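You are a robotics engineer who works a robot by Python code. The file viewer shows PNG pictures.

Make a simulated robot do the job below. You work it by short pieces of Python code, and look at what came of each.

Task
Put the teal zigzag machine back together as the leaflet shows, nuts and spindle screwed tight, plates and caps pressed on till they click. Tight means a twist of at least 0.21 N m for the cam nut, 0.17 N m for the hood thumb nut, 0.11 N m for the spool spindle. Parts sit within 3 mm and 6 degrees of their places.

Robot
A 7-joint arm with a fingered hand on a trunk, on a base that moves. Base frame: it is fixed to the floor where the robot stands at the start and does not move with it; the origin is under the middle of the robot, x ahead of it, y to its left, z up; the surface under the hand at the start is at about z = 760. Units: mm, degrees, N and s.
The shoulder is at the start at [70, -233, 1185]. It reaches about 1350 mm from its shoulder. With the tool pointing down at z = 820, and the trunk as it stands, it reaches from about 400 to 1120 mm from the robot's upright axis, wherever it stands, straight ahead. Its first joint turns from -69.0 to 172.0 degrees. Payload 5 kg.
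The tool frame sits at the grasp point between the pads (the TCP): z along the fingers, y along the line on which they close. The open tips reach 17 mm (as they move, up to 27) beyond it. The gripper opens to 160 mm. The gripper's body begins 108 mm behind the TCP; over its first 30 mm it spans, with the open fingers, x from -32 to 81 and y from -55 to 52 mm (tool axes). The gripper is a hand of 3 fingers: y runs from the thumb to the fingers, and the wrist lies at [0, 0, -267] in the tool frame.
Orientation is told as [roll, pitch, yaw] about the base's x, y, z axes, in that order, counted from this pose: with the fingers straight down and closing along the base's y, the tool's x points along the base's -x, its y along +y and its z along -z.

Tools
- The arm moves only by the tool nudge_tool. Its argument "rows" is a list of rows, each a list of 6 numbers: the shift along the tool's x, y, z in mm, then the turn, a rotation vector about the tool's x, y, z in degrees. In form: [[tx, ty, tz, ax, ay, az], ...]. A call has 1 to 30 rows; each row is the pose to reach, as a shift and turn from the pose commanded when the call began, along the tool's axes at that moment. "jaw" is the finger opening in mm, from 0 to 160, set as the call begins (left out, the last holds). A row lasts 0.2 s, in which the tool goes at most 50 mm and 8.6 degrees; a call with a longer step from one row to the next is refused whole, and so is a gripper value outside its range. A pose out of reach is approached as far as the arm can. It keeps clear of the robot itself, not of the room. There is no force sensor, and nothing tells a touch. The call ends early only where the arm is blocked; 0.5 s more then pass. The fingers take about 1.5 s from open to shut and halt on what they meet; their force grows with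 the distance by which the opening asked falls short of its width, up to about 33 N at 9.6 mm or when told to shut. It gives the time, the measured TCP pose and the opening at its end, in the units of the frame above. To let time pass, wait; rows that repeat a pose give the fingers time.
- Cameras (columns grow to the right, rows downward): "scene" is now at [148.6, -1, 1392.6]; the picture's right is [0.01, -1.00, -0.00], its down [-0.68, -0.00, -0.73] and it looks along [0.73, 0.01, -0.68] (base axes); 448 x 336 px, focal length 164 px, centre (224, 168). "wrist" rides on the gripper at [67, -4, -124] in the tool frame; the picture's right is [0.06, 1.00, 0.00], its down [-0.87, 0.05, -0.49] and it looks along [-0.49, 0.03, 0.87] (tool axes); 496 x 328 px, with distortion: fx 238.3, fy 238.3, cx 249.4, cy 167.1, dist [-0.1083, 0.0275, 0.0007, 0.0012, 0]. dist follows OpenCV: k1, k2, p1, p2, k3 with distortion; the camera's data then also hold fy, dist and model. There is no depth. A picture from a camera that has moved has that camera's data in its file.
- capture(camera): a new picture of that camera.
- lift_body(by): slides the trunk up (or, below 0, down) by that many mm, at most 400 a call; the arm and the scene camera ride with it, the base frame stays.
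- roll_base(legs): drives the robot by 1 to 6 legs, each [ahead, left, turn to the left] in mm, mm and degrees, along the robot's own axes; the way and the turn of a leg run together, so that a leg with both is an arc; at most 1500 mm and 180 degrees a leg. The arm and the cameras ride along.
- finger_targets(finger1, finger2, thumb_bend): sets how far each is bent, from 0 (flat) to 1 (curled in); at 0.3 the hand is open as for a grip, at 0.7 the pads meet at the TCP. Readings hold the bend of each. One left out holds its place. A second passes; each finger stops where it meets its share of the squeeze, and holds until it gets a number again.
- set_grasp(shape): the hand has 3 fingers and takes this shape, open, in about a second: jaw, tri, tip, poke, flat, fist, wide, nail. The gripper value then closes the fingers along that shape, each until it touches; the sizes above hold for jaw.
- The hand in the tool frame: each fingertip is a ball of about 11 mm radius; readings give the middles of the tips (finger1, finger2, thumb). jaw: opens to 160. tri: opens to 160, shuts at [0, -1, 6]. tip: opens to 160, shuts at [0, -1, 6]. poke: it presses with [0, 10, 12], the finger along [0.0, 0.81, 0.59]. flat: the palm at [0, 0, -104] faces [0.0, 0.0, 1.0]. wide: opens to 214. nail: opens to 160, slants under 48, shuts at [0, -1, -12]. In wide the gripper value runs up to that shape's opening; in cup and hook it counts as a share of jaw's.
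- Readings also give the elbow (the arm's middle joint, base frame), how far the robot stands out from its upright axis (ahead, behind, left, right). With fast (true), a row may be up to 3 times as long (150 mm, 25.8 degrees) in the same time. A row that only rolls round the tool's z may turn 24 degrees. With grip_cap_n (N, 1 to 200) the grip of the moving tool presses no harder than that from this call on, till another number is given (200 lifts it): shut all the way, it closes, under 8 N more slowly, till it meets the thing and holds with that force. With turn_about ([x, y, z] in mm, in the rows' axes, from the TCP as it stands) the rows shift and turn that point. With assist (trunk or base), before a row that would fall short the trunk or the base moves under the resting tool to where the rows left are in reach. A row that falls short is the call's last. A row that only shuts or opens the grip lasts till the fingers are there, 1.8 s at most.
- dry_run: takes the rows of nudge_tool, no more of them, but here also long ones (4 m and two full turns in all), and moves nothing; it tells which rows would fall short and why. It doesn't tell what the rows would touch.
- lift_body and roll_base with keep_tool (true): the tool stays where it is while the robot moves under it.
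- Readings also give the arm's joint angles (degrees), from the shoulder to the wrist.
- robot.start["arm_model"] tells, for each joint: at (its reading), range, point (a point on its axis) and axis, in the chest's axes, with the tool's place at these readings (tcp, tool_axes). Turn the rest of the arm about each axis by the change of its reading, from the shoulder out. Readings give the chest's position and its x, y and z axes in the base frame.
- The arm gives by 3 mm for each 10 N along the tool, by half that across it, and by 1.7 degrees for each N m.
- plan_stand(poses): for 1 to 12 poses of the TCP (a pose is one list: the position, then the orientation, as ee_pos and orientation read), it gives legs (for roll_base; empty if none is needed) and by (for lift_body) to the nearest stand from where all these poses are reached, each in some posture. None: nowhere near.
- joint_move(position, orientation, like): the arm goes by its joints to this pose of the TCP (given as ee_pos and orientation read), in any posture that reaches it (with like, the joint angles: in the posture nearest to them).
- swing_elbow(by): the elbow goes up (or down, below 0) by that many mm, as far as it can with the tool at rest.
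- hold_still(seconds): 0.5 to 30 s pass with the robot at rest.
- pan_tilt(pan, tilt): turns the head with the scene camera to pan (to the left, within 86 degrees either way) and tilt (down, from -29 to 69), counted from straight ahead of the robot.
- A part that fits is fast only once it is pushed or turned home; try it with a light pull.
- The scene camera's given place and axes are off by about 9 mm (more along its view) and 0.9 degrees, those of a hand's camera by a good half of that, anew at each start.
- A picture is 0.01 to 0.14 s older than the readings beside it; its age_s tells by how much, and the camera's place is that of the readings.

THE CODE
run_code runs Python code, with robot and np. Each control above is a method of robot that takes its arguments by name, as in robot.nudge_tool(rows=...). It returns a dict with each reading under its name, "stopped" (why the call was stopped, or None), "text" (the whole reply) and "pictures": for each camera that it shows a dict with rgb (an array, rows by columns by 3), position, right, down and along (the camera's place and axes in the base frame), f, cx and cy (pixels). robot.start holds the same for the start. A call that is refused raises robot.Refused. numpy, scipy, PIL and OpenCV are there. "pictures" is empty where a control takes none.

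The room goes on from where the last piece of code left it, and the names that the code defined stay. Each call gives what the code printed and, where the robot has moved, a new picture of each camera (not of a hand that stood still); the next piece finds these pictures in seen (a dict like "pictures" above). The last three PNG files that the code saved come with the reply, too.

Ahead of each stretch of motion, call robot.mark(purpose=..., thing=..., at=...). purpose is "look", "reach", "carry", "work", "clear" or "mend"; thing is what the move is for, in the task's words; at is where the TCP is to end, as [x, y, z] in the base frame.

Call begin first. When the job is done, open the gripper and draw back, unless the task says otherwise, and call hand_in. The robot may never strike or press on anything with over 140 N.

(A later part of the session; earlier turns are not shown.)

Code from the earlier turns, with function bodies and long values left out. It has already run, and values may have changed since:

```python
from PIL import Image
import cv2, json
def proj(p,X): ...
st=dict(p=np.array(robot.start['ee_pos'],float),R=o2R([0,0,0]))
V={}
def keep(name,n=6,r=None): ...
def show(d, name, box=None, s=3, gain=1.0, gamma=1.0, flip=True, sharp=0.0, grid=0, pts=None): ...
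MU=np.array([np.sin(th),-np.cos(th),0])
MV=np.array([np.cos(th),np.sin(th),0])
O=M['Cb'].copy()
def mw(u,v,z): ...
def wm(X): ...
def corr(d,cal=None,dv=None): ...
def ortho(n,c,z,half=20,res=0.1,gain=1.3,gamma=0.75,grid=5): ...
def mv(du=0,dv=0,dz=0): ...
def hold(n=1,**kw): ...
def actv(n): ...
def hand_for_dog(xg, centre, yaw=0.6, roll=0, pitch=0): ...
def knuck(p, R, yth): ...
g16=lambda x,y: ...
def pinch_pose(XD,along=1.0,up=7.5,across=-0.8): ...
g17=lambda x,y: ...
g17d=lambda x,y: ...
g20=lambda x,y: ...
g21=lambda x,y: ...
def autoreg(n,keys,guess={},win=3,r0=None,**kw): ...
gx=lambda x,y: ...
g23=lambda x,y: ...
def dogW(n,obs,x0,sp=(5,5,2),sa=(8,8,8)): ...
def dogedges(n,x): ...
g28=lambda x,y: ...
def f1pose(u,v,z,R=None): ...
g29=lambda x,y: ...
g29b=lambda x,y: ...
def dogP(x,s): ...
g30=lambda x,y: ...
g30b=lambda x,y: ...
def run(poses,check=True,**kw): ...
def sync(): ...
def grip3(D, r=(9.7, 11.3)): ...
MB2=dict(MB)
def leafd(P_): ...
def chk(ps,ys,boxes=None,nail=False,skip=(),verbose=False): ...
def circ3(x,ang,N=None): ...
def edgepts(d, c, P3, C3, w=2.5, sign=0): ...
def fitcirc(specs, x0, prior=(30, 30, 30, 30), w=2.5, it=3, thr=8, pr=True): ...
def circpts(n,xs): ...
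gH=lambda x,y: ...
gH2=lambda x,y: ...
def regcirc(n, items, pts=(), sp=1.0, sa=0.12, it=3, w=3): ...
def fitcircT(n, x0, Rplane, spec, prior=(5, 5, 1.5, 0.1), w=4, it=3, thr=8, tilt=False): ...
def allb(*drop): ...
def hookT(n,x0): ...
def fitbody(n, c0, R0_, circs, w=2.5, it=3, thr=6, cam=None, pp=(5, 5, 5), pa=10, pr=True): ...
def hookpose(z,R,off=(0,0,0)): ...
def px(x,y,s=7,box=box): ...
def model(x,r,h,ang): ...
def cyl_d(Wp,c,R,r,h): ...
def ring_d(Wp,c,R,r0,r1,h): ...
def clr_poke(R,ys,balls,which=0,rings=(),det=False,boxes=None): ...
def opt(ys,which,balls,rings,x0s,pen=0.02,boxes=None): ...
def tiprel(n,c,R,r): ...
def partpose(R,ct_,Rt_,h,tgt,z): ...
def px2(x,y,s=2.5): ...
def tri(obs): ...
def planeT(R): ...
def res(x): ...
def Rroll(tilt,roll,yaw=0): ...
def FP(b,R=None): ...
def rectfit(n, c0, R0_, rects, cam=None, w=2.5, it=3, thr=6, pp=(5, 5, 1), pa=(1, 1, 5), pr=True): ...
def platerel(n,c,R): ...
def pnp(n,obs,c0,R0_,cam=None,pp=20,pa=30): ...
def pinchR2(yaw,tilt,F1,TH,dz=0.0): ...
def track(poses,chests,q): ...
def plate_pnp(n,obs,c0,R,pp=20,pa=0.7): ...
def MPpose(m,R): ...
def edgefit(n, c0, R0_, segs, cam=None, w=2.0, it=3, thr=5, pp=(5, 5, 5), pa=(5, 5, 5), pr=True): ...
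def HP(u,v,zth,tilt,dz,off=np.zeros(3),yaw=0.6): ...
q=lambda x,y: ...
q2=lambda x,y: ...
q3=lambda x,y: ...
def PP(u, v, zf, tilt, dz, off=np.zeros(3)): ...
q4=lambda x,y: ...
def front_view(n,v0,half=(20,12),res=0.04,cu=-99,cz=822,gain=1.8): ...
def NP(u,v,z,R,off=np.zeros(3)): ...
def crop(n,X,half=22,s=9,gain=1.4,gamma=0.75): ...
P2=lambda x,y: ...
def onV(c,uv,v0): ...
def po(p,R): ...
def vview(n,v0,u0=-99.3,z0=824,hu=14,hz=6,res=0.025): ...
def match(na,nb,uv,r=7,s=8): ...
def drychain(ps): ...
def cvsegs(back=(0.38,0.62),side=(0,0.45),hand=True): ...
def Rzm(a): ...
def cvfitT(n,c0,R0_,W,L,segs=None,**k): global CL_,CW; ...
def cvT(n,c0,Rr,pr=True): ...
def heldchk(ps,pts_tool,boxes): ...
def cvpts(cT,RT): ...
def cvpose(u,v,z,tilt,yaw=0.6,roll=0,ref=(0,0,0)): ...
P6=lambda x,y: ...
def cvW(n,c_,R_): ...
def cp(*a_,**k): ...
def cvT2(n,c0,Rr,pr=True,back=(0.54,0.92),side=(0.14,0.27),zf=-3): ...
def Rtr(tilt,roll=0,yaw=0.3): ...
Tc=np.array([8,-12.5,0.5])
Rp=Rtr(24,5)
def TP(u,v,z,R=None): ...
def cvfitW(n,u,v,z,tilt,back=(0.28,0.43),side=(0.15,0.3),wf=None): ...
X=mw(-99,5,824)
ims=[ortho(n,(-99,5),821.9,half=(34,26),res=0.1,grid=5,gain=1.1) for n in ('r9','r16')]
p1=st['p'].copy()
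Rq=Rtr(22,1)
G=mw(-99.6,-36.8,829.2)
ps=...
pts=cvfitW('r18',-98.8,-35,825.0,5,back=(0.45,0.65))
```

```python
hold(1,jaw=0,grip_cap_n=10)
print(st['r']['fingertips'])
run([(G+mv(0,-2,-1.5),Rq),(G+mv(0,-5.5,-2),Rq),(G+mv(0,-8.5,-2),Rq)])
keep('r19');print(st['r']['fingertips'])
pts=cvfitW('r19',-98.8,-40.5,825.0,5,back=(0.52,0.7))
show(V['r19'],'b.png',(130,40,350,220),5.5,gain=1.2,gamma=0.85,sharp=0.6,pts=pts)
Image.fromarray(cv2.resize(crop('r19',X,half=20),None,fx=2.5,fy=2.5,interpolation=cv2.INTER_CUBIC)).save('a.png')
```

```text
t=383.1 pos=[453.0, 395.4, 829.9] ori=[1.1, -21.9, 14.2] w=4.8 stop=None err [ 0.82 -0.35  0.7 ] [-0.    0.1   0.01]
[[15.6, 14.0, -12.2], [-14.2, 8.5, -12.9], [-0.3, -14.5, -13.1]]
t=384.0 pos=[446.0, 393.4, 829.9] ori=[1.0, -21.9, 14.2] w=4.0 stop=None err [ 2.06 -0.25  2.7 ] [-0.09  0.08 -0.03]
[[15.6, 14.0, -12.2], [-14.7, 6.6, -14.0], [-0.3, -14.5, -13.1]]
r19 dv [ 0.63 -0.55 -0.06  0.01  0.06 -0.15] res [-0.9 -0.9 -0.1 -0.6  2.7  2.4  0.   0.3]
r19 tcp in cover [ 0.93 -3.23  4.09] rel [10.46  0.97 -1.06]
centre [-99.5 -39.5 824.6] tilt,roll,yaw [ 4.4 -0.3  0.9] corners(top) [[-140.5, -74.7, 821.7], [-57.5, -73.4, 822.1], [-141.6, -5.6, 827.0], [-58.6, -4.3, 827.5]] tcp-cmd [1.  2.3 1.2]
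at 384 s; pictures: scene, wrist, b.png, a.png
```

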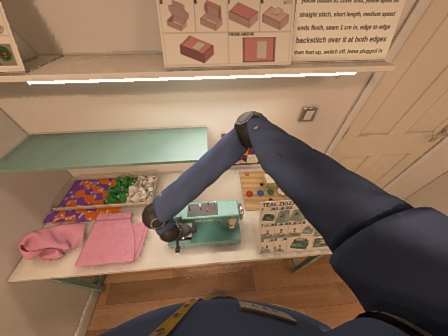

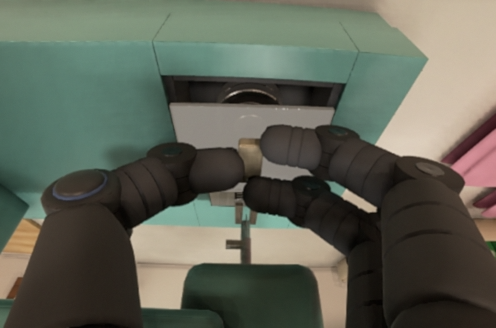

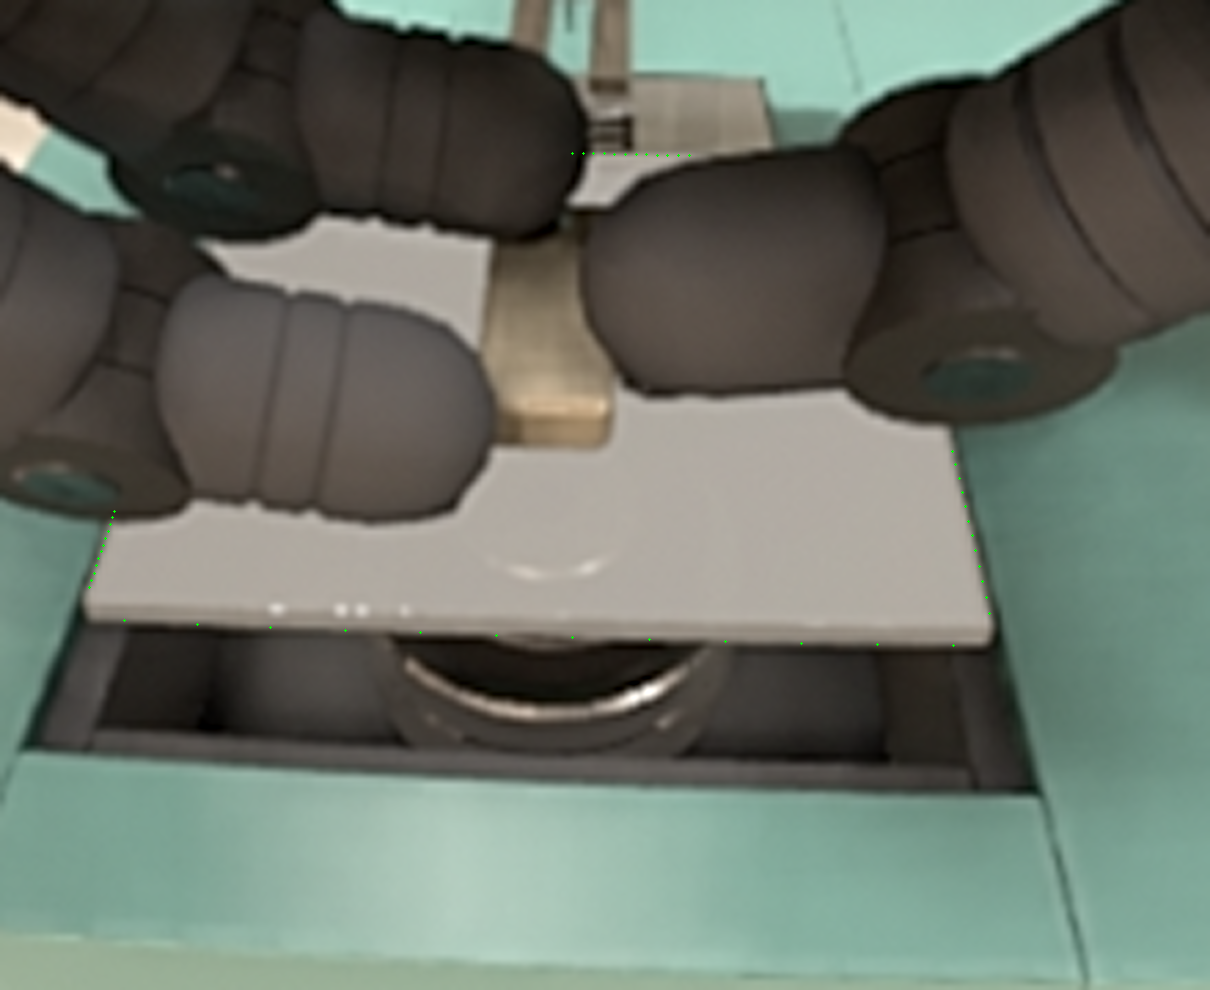

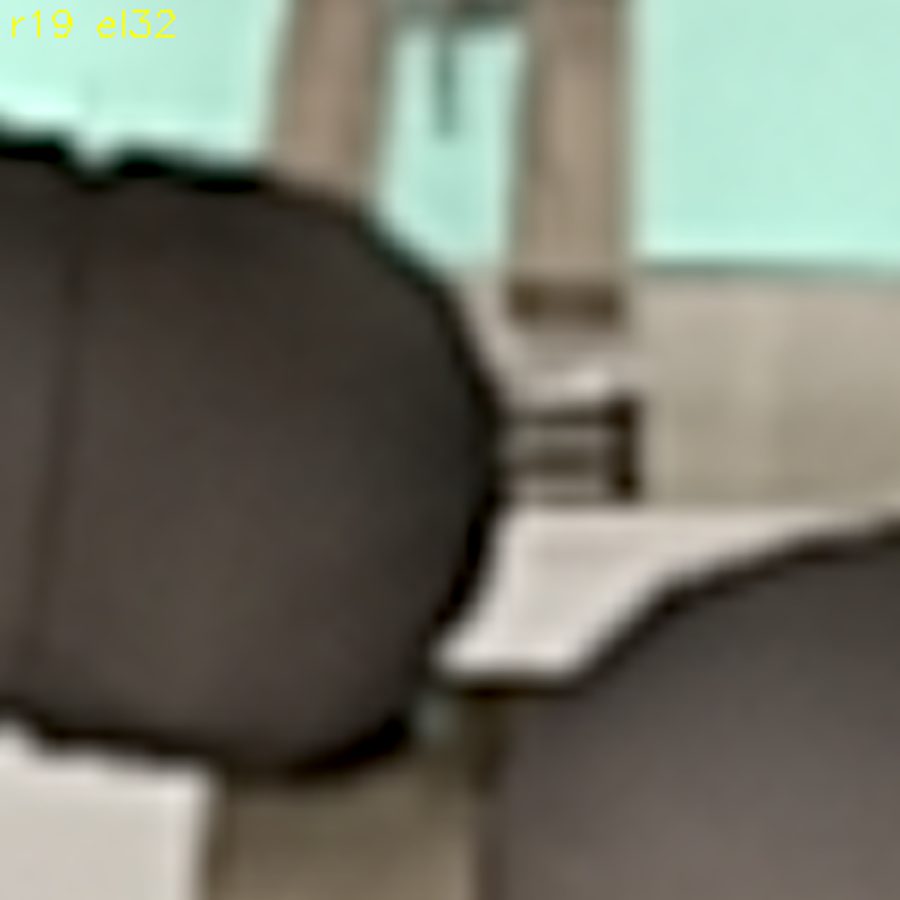

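```python
run([(G+mv(0,-11.5,-2),Rq),(G+mv(0,-14.5,-2),Rq)])
keep('r20');print(st['r']['fingertips'])
pts=cvfitW('r20',-98.8,-45.5,824.2,3.5,back=(0.52,0.7))
show(V['r20'],'b.png',(130,40,350,220),5.5,gain=1.2,gamma=0.85,sharp=0.6,pts=pts)
Image.fromarray(cv2.resize(crop('r20',X,half=20),None,fx=2.5,fy=2.5,interpolation=cv2.INTER_CUBIC)).save('a.png')
```

```text
t=384.6 pos=[439.8, 392.6, 829.8] ori=[1.1, -21.9, 14.0] w=3.7 stop=None err [1.67 0.43 2.6 ] [-0.    0.1  -0.19]
[[15.6, 14.0, -12.2], [-14.7, 6.6, -14.0], [-0.3, -14.5, -13.1]]
r20 dv [ 1.06 -0.2   0.63 -0.01  0.06 -0.02] res [-0.8 -1.1  0.3 -1.1  2.3  0.8 -0.4  0.7]
r20 tcp in cover [ 1.03 -3.22  4.39] rel [12.08  1.43 -1.11]
centre [-99.3 -45.6 823.9] tilt,roll,yaw [ 2.7 -0.6  1. ] corners(top) [[-140.2, -80.9, 821.7], [-57.2, -79.4, 822.7], [-141.5, -11.7, 825.1], [-58.5, -10.2, 826.0]] tcp-cmd [1.3 2.3 0.9]
at 385 s; pictures: scene, wrist, b.png, a.png
```

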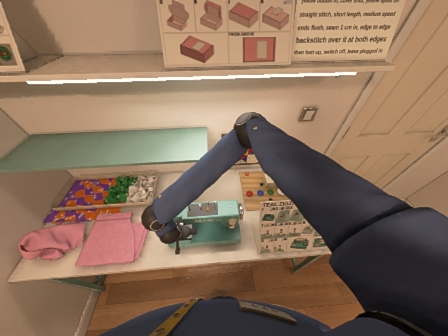

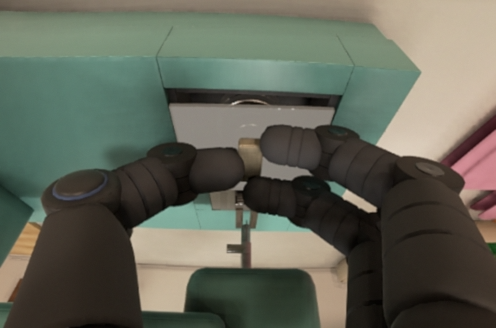

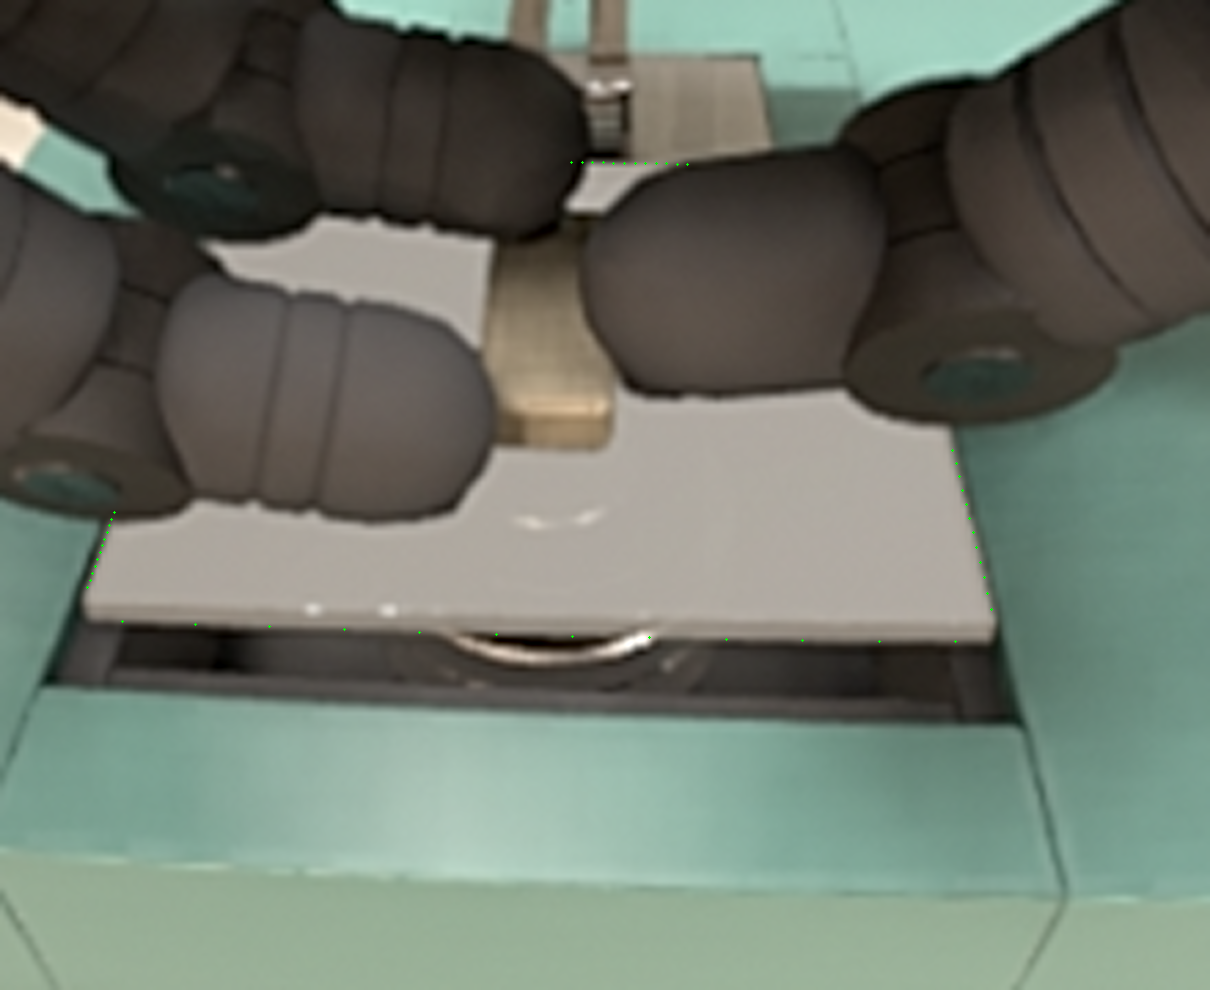

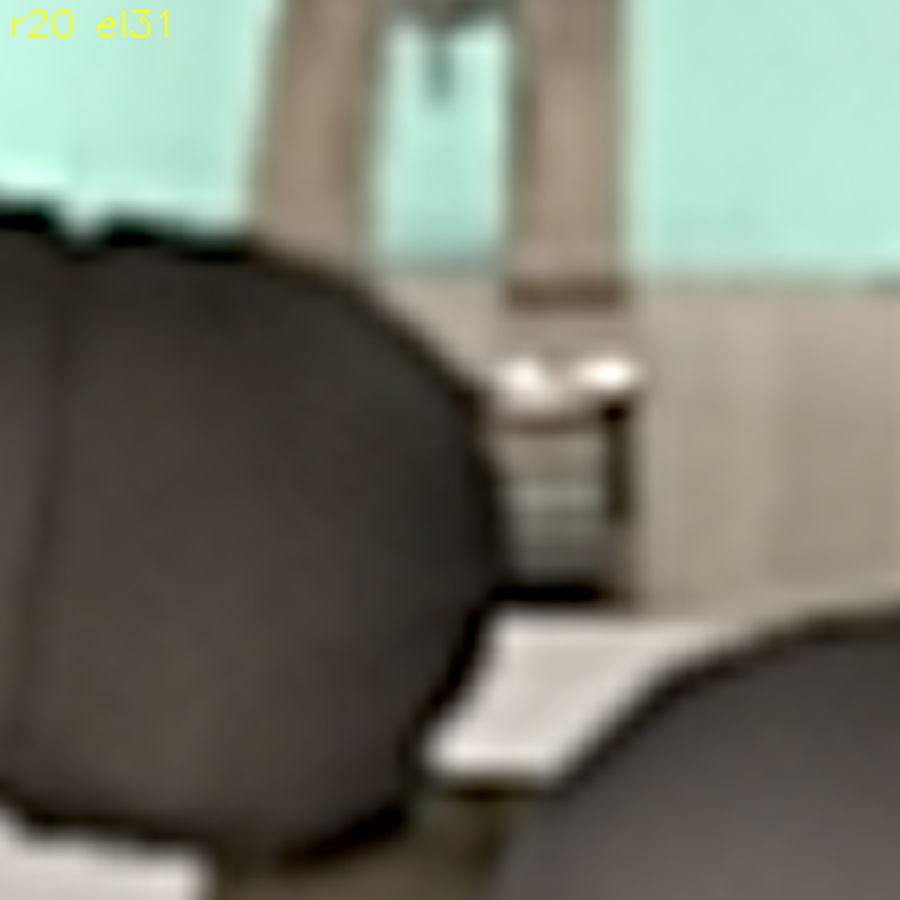

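```python
run([(G+mv(0,-11,-1.8),Rq),(G+mv(0,-8,-1.6),Rq),(G+mv(0,-5.7,-1.5),Rq),(G+mv(0,-4,-1.4),Rq)])
keep('r21');print(st['r']['fingertips'])
pts=cvfitW('r21',-98.8,-40,824.2,3.5,back=(0.52,0.7))
show(V['r21'],'b.png',(130,40,350,220),5.5,gain=1.2,gamma=0.85,sharp=0.6,pts=pts)
Image.fromarray(cv2.resize(crop('r21',X,half=20),None,fx=2.5,fy=2.5,interpolation=cv2.INTER_CUBIC)).save('a.png')
```

```text
t=385.6 pos=[446.0, 393.9, 829.2] ori=[1.0, -21.8, 14.1] w=3.7 stop=None err [-2.3  -0.87  1.4 ] [-0.12  0.17 -0.13]
[[15.6, 14.0, -12.2], [-14.7, 6.6, -14.0], [-0.3, -14.5, -13.1]]
r21 dv [ 1.04  0.18  0.09  0.02  0.06 -0.11] res [-0.8 -1.2 -0.1 -1.   2.8  2.3  0.   0.5]
r21 tcp in cover [ 0.89 -3.07  4.22] rel [11.25  1.13 -0.89]
centre [-99.3 -40.1 824.1] tilt,roll,yaw [ 3.5 -0.4  0.7] corners(top) [[-140.3, -75.2, 821.7], [-57.3, -74.1, 822.3], [-141.3, -6.0, 825.9], [-58.3, -4.9, 826.6]] tcp-cmd [ 1.2 -2.6  0.4]
at 386 s; pictures: scene, wrist, b.png, a.png
```

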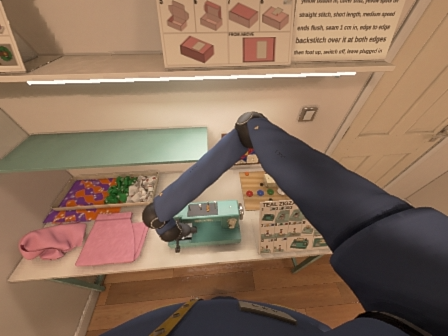

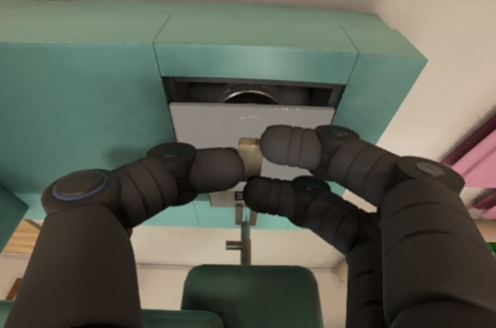

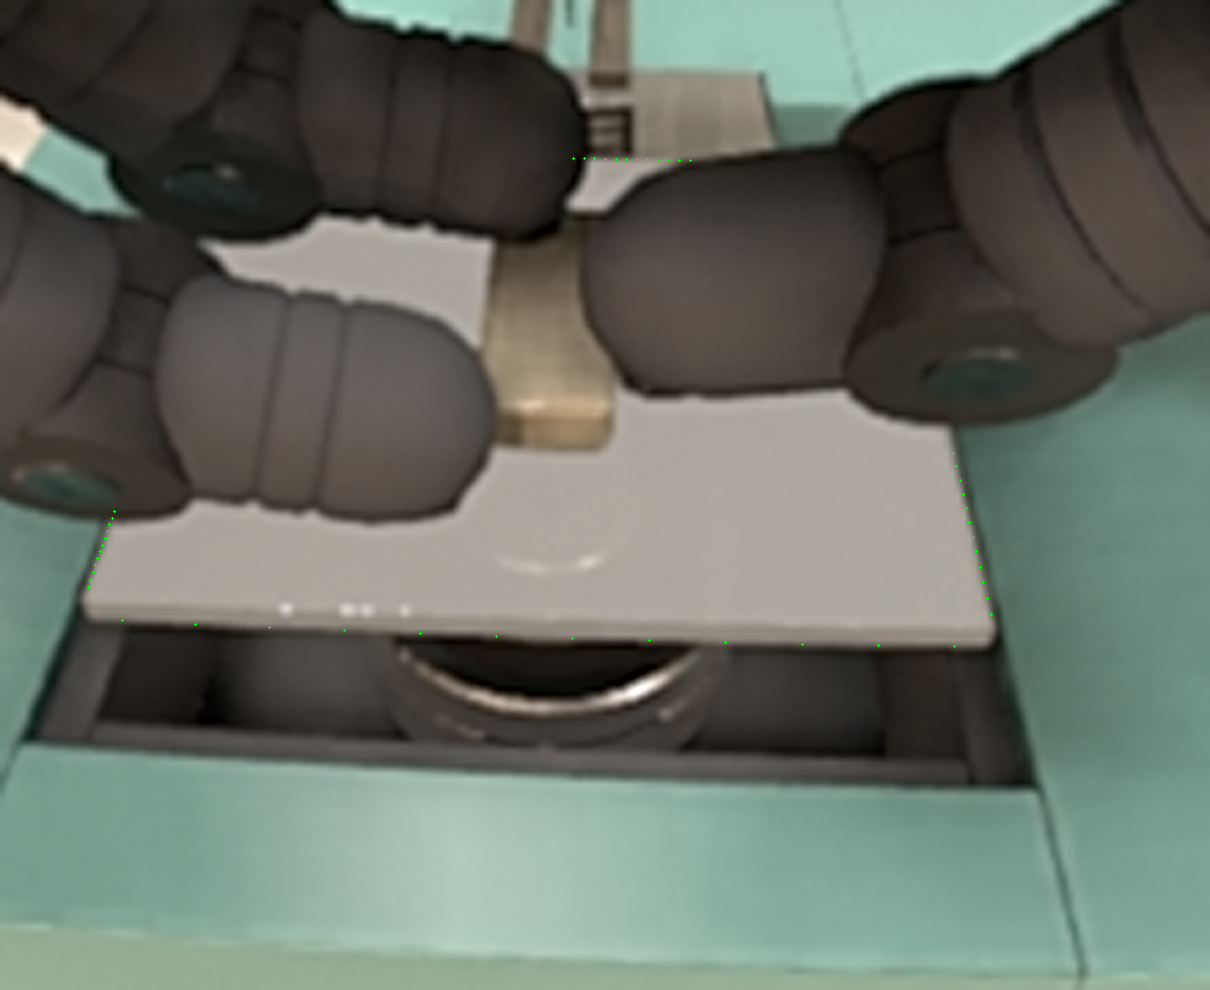

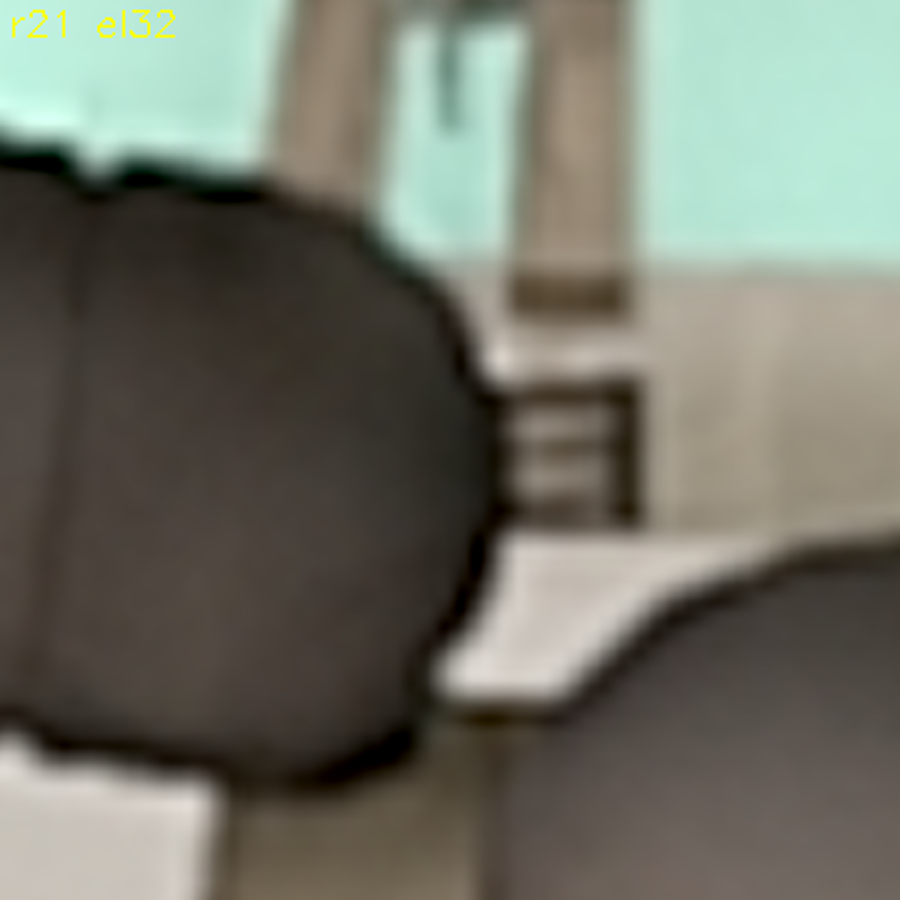

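```python
run([(G+mv(0,-6,0.8),Rq),(G+mv(0,-9.5,2.2),Rq),(G+mv(0,-14,2.2),Rq)])
keep('r22');print(st['r']['fingertips'])
pts=cvfitW('r22',-98.8,-47,825.2,4,back=(0.52,0.7))
show(V['r22'],'b.png',(130,40,350,220),5.5,gain=1.2,gamma=0.85,sharp=0.6,pts=pts)
ims=[crop(n,X,half=20) for n in ('r20','r21','r22')]
Image.fromarray(cv2.resize(np.hstack(ims),None,fx=1.35,fy=1.35,interpolation=cv2.INTER_CUBIC)).save('a.png')
```

```text
t=386.7 pos=[439.2, 391.8, 831.7] ori=[1.0, -21.9, 14.1] w=3.2 stop=None err [ 0.59 -0.5   0.3 ] [-0.09  0.08 -0.13]
[[15.2, 14.9, -11.9], [-14.7, 6.6, -14.0], [-0.2, -13.0, -12.8]]
r22 dv [ 0.59  0.09 -0.39  0.05  0.06 -0.28] res [-1.7 -0.5 -0.2 -0.4  2.   2.8  0.1  0.2]
r22 tcp in cover [ 1.15 -3.21  5.01] rel [12.47  3.3  -0.44]
centre [-99.5 -45.6 825.9] tilt,roll,yaw [ 2.4 -2.4 -0.1] corners(top) [[-141.0, -80.1, 822.7], [-58.1, -80.3, 826.2], [-141.0, -10.9, 825.6], [-58.1, -11.1, 829.1]] tcp-cmd [ 1.   1.8 -0.6]
at 387 s; pictures: scene, wrist, b.png, a.png
```

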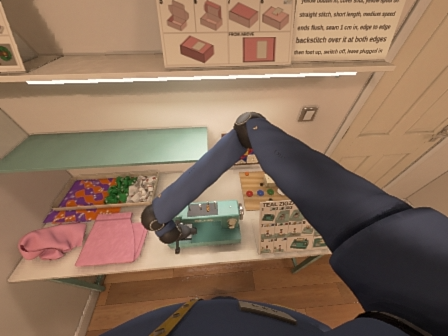

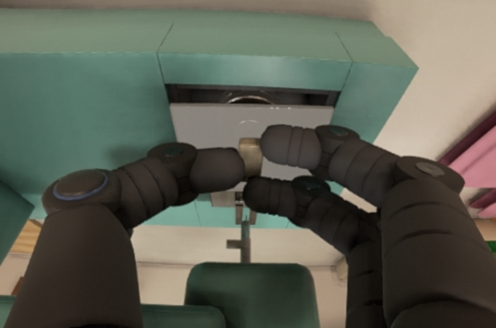

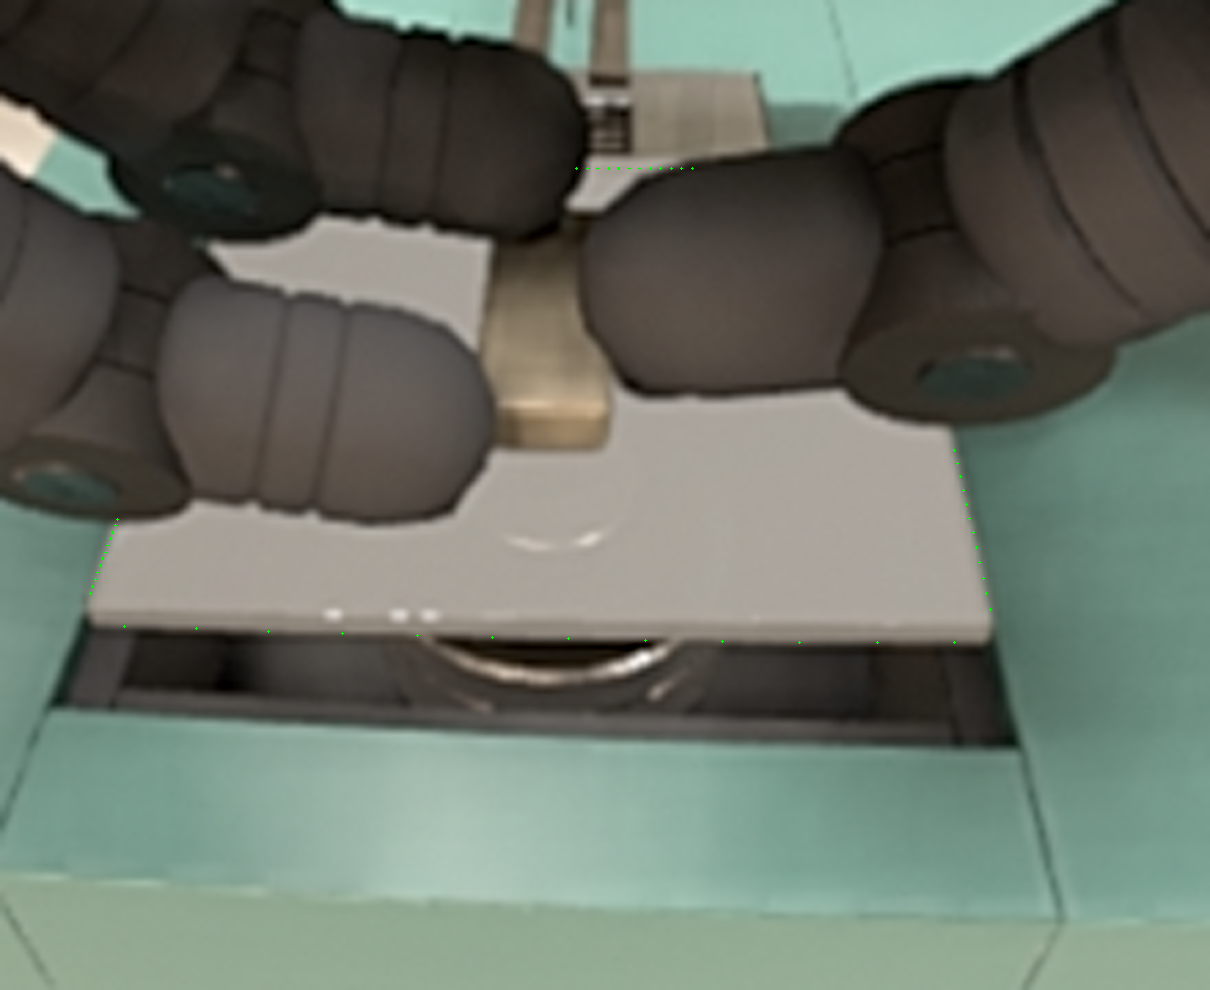

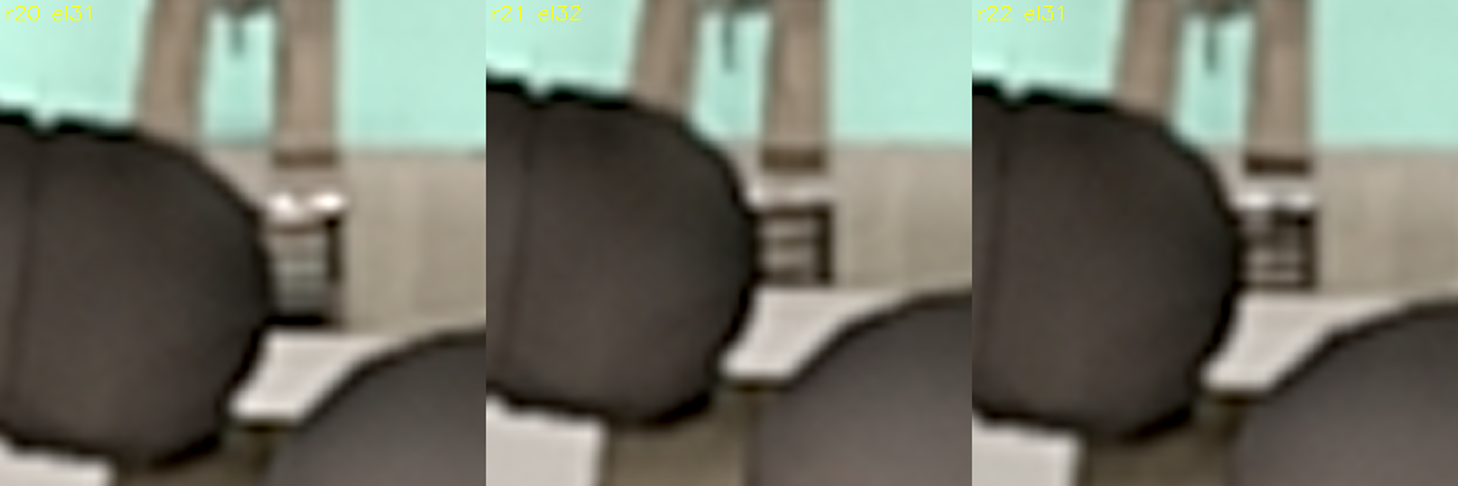

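```python
def prof(n,us,vs,z=821.9):
    d=V[n];U,Vv=np.meshgrid(us,vs);Xw=O+U[...,None]*MU+Vv[...,None]*MV+np.array([0,0,z])
    uv=proj(corr(d),Xw.reshape(-1,3)).reshape(U.shape+(2,)).astype(np.float32)
    return cv2.remap(d['f32'],uv[...,0],uv[...,1],cv2.INTER_CUBIC).mean(1)
vs=np.arange(18,33,0.1)
rows=[]
for n in ['p31','r9','r10','r12','r14','r15','r16','r17','r18','r19','r20','r21','r22']:
    P_=prof(n,np.arange(-86,-73,0.25),vs);lo=P_[:20].mean(0);hi=P_[-20:].mean(0)
    A=np.c_[lo,hi];co=np.linalg.lstsq(A,P_.T,rcond=None)[0]
    # plate edge, bed edge from the two fractions
    e1=vs[0]+co[0].sum()*0.1;e2=vs[-1]-co[1].sum()*0.1
    print(n,'plate edge %.2f bed edge %.2f gap %.2f'%(e1,e2,e2-e1),lo.round(),hi.round())
```

```text
p31 plate edge 25.78 bed edge 26.02 gap 0.25 [128. 117. 102.] [115. 147. 132.]
r9 plate edge 25.88 bed edge 26.04 gap 0.16 [118. 111.  98.] [121. 165. 149.]
r10 plate edge 25.37 bed edge 25.50 gap 0.13 [111. 104.  92.] [117. 160. 144.]
r12 plate edge 30.59 bed edge 26.72 gap -3.88 [72. 66. 58.] [124. 168. 152.]
r14 plate edge 41.94 bed edge 25.56 gap -16.38 [20. 17. 12.] [121. 164. 148.]
r15 plate edge 25.63 bed edge 26.10 gap 0.47 [119. 109.  98.] [118. 160. 145.]
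r16 plate edge 25.85 bed edge 25.83 gap -0.02 [114. 105.  92.] [120. 163. 147.]
r17 plate edge 26.46 bed edge 26.47 gap 0.01 [113. 104.  91.] [120. 162. 146.]
r18 plate edge 25.48 bed edge 25.70 gap 0.22 [109. 102.  90.] [115. 157. 141.]
r19 plate edge 25.69 bed edge 25.86 gap 0.17 [116. 109.  96.] [122. 167. 151.]
r20 plate edge 26.18 bed edge 26.28 gap 0.10 [115. 107.  94.] [120. 162. 146.]
r21 plate edge 26.76 bed edge 26.58 gap -0.19 [112. 105.  92.] [118. 160. 145.]
r22 plate edge 25.99 bed edge 25.90 gap -0.09 [113. 105.  92.] [116. 157. 142.]
at 387 s; pictures: none, as the robot has not moved
```

```python
ims=[]
for n in ('r9','r11','r16','r18','r19','r20','r21','r22'):
    im=ortho(n,(-82,18),821.9,half=(16,16),res=0.09,grid=50,gain=1.2);cv2.putText(im,n,(3,30),0,0.6,(255,0,0),2);ims.append(im)
Image.fromarray(np.vstack([np.hstack(ims[:4]),np.hstack(ims[4:])])).save('a.png')
```

```text
at 387 s; pictures: a.png
```

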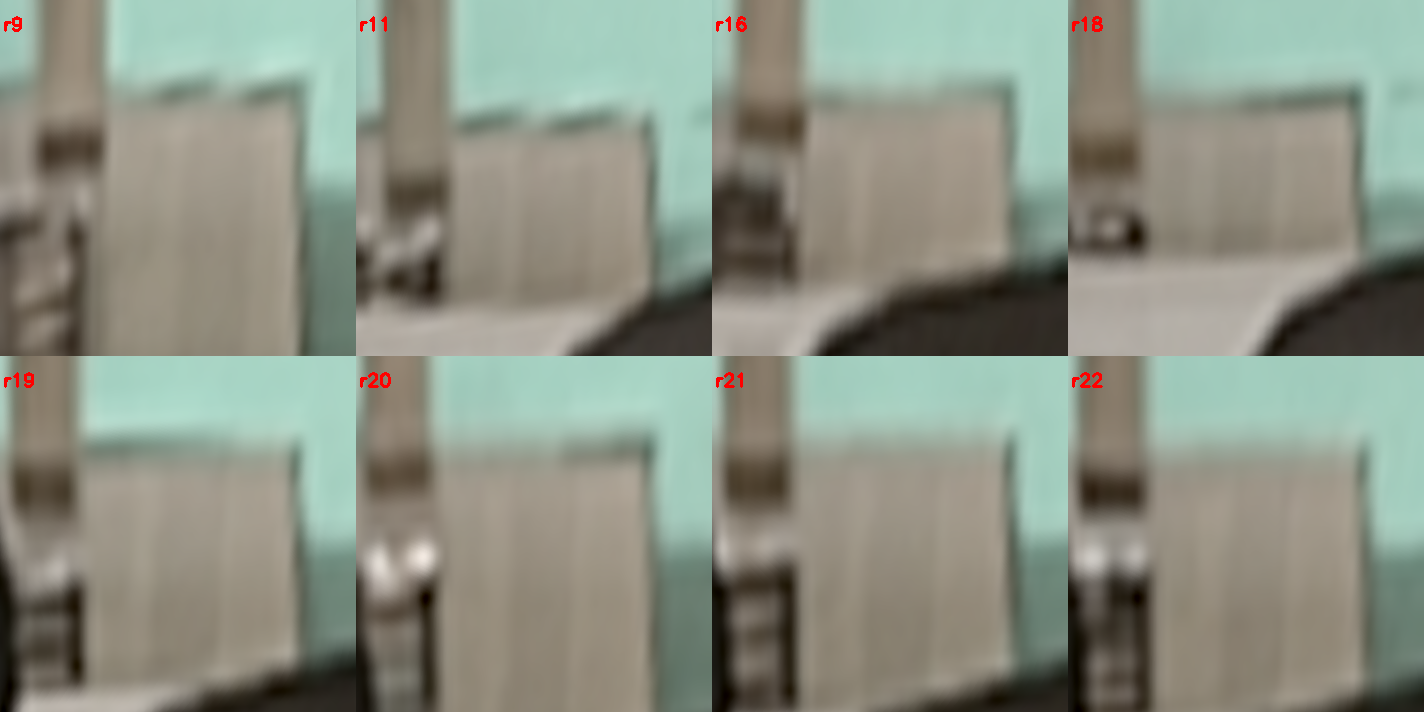

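```python
pts=cvfitW('r22',-98.8,-46,826,6,back=(0.54,0.66))
robot.mark(purpose='carry',thing='cover plate',at=list(G+mv(0,-23.5,-1)))
run([(G+mv(0,-17,1.0),Rq),(G+mv(0,-20.5,0),Rq),(G+mv(0,-23.8,-0.6),Rq)])
keep('r23');print(st['r']['fingertips'])
pts=cvfitW('r23',-98.8,-55,825,4.5,back=(0.54,0.66))
show(V['r23'],'b.png',(130,40,350,220),5.5,gain=1.2,gamma=0.85,sharp=0.6,pts=pts)
Image.fromarray(cv2.resize(crop('r23',X,half=24),None,fx=2.5,fy=2.5,interpolation=cv2.INTER_CUBIC)).save('a.png')
```

```text
r22 dv [ 0.59  0.09 -0.39  0.05  0.06 -0.28] res [-1.7 -0.5 -0.2 -0.4  2.   2.8  0.1  0.2]
r22 tcp in cover [ 1.11 -3.18  4.39] rel [10.84  2.72 -0.77]
centre [-99.6 -45.5 826.6] tilt,roll,yaw [ 4.  -1.9  0.2] corners(top) [[-140.8, -80.3, 822.8], [-57.9, -79.9, 825.5], [-141.3, -11.2, 827.7], [-58.4, -10.8, 830.4]] tcp-cmd [ 1.   1.8 -0.6]
t=387.7 pos=[430.5, 388.6, 828.8] ori=[1.1, -22.1, 13.9] w=2.3 stop=None err [ 1.38 -1.27  0.2 ] [ 0.04 -0.1  -0.29]
[[14.8, 14.0, -11.3], [-14.0, 5.9, -13.5], [-0.6, -14.6, -13.3]]
r23 dv [-0.3   0.34 -0.12  0.02  0.07 -0.11] res [-0.4 -1.5 -2.1 -2.   0.7  1.5  0.4  0.6]
r23 tcp in cover [ 0.8  -5.2   5.31] rel [13.27  1.74 -0.53]
centre [-99.6 -54.2 823.6] tilt,roll,yaw [ 1.6 -0.8  0.3] corners(top) [[-140.9, -89.1, 822.1], [-57.9, -88.6, 823.2], [-141.3, -19.8, 824.0], [-58.3, -19.3, 825.1]] tcp-cmd [0.8 1.1 0.2]
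at 388 s; pictures: scene, wrist, b.png, a.png
```

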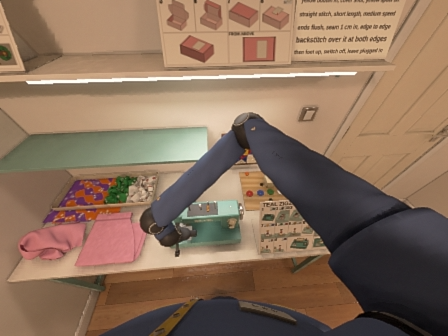

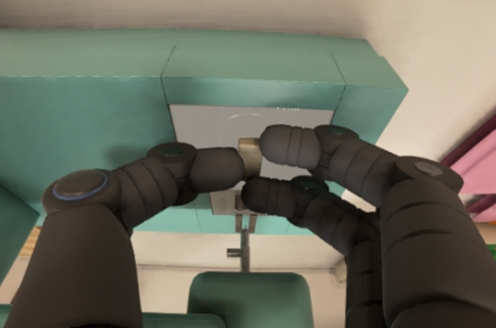

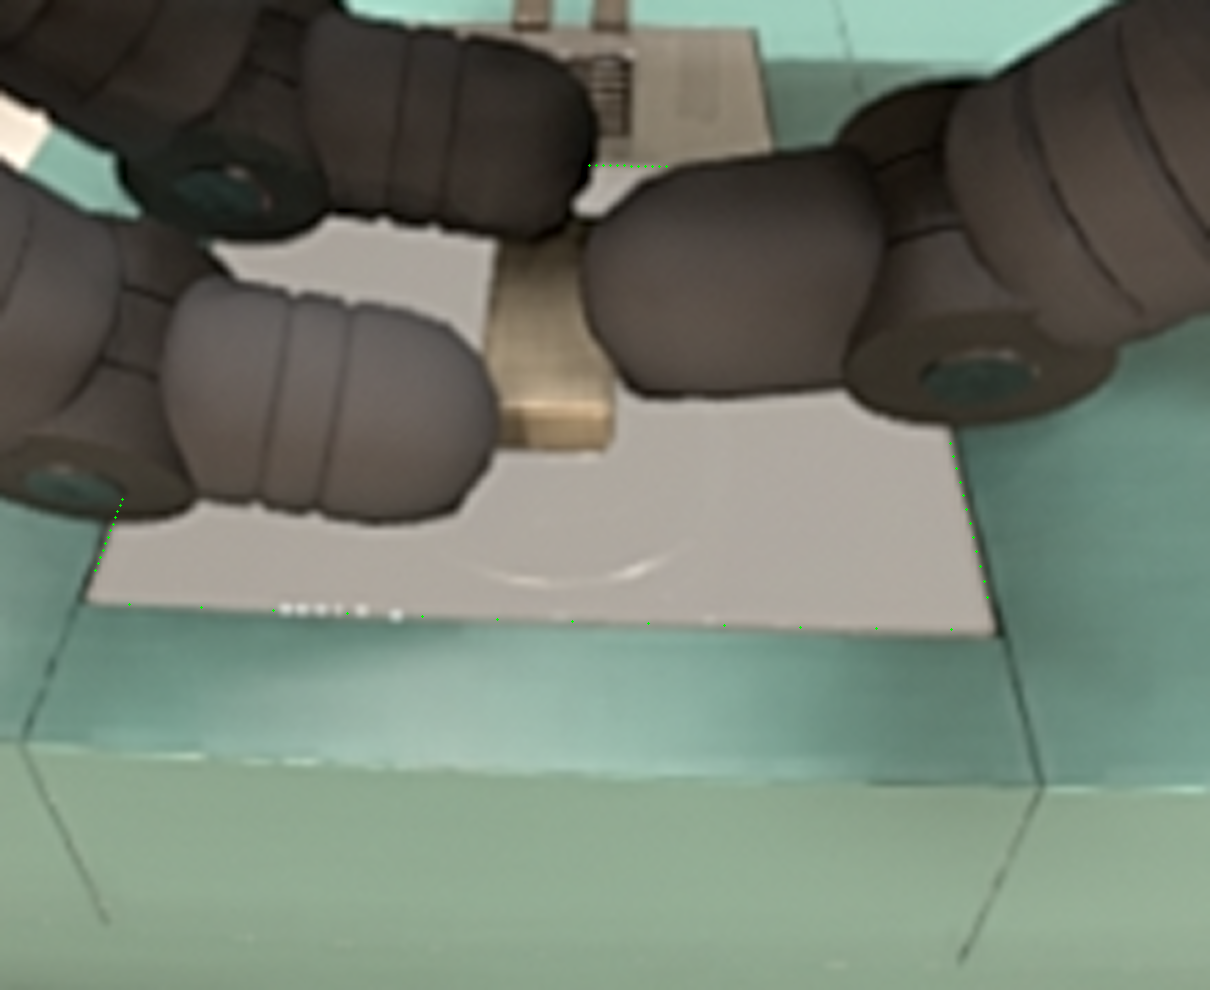

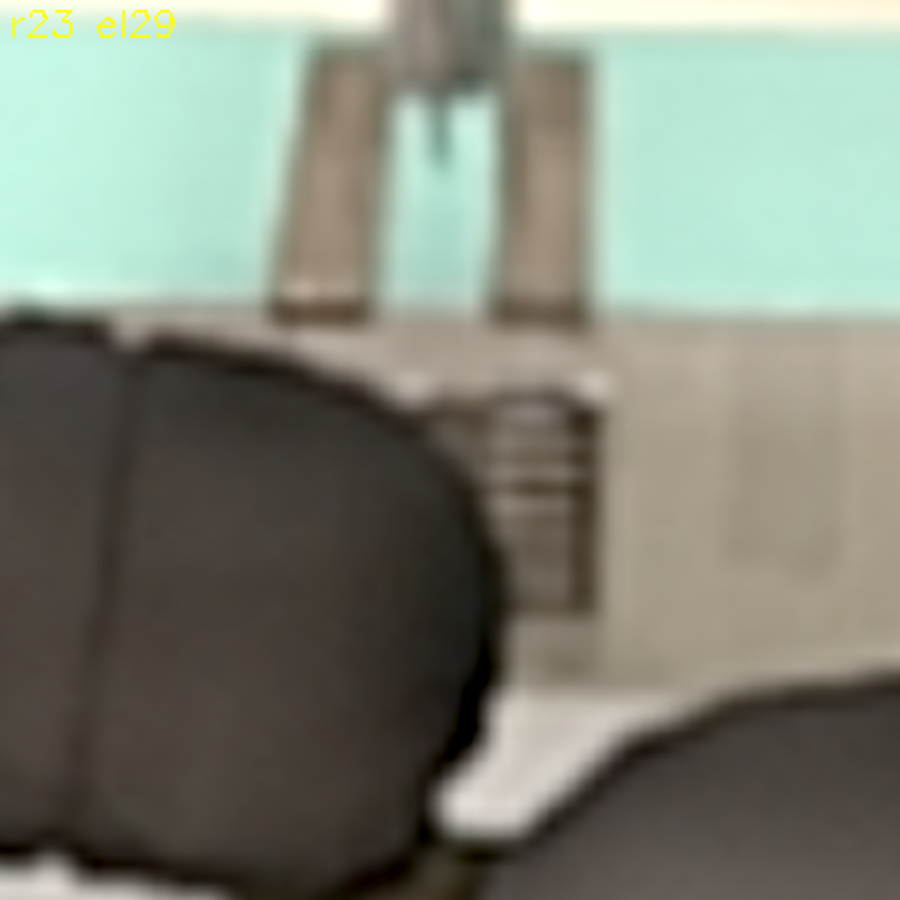

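```python
run([(G+mv(0,-24.6,-1.2),Rq)],)
hold(1,jaw=20)
keep('r24');print(st['r']['fingertips'])
show(V['r24'],'b.png',(130,40,350,220),5.5,gain=1.2,gamma=0.85,sharp=0.6)
pts=cvfitW('r24',-98.8,-55.5,822,0,back=(0.42,0.66))
Image.fromarray(cv2.resize(crop('r24',mw(-99,-5,822),half=36),None,fx=2.5,fy=2.5,interpolation=cv2.INTER_CUBIC)).save('a.png')
```

```text
t=388.1 pos=[430.2, 388.7, 828.6] ori=[1.0, -22.0, 14.0] w=2.3 stop=None err [ 1.86 -0.98  0.6 ] [-0.07 -0.02 -0.23]
t=389.6 pos=[430.1, 390.2, 828.2] ori=[1.1, -21.9, 14.1] w=22.8 stop=None err [1.76 0.52 0.2 ] [-0.    0.1  -0.09]
[[14.9, 24.5, -11.7], [-15.1, 19.9, -12.3], [-0.1, -21.7, -12.9]]
r24 dv [-0.41 -0.23 -0.35 -0.01  0.07 -0.08] res [-0.4 -1.6 -2.6 -1.5  0.7  0.7  0.4  0.8]
r24 tcp in cover [ 0.83 -6.85  5.  ] rel [14.77  2.16  0.27]
centre [-99.5 -54.  822.7] tilt,roll,yaw [ 0.  -1.1 -0.4] corners(top) [[-141.3, -88.3, 821.9], [-58.3, -88.9, 823.5], [-140.8, -19.0, 822.0], [-57.8, -19.6, 823.6]] tcp-cmd [ 0.7  0.6 -0.2]
at 390 s; pictures: scene, wrist, b.png, a.png
```

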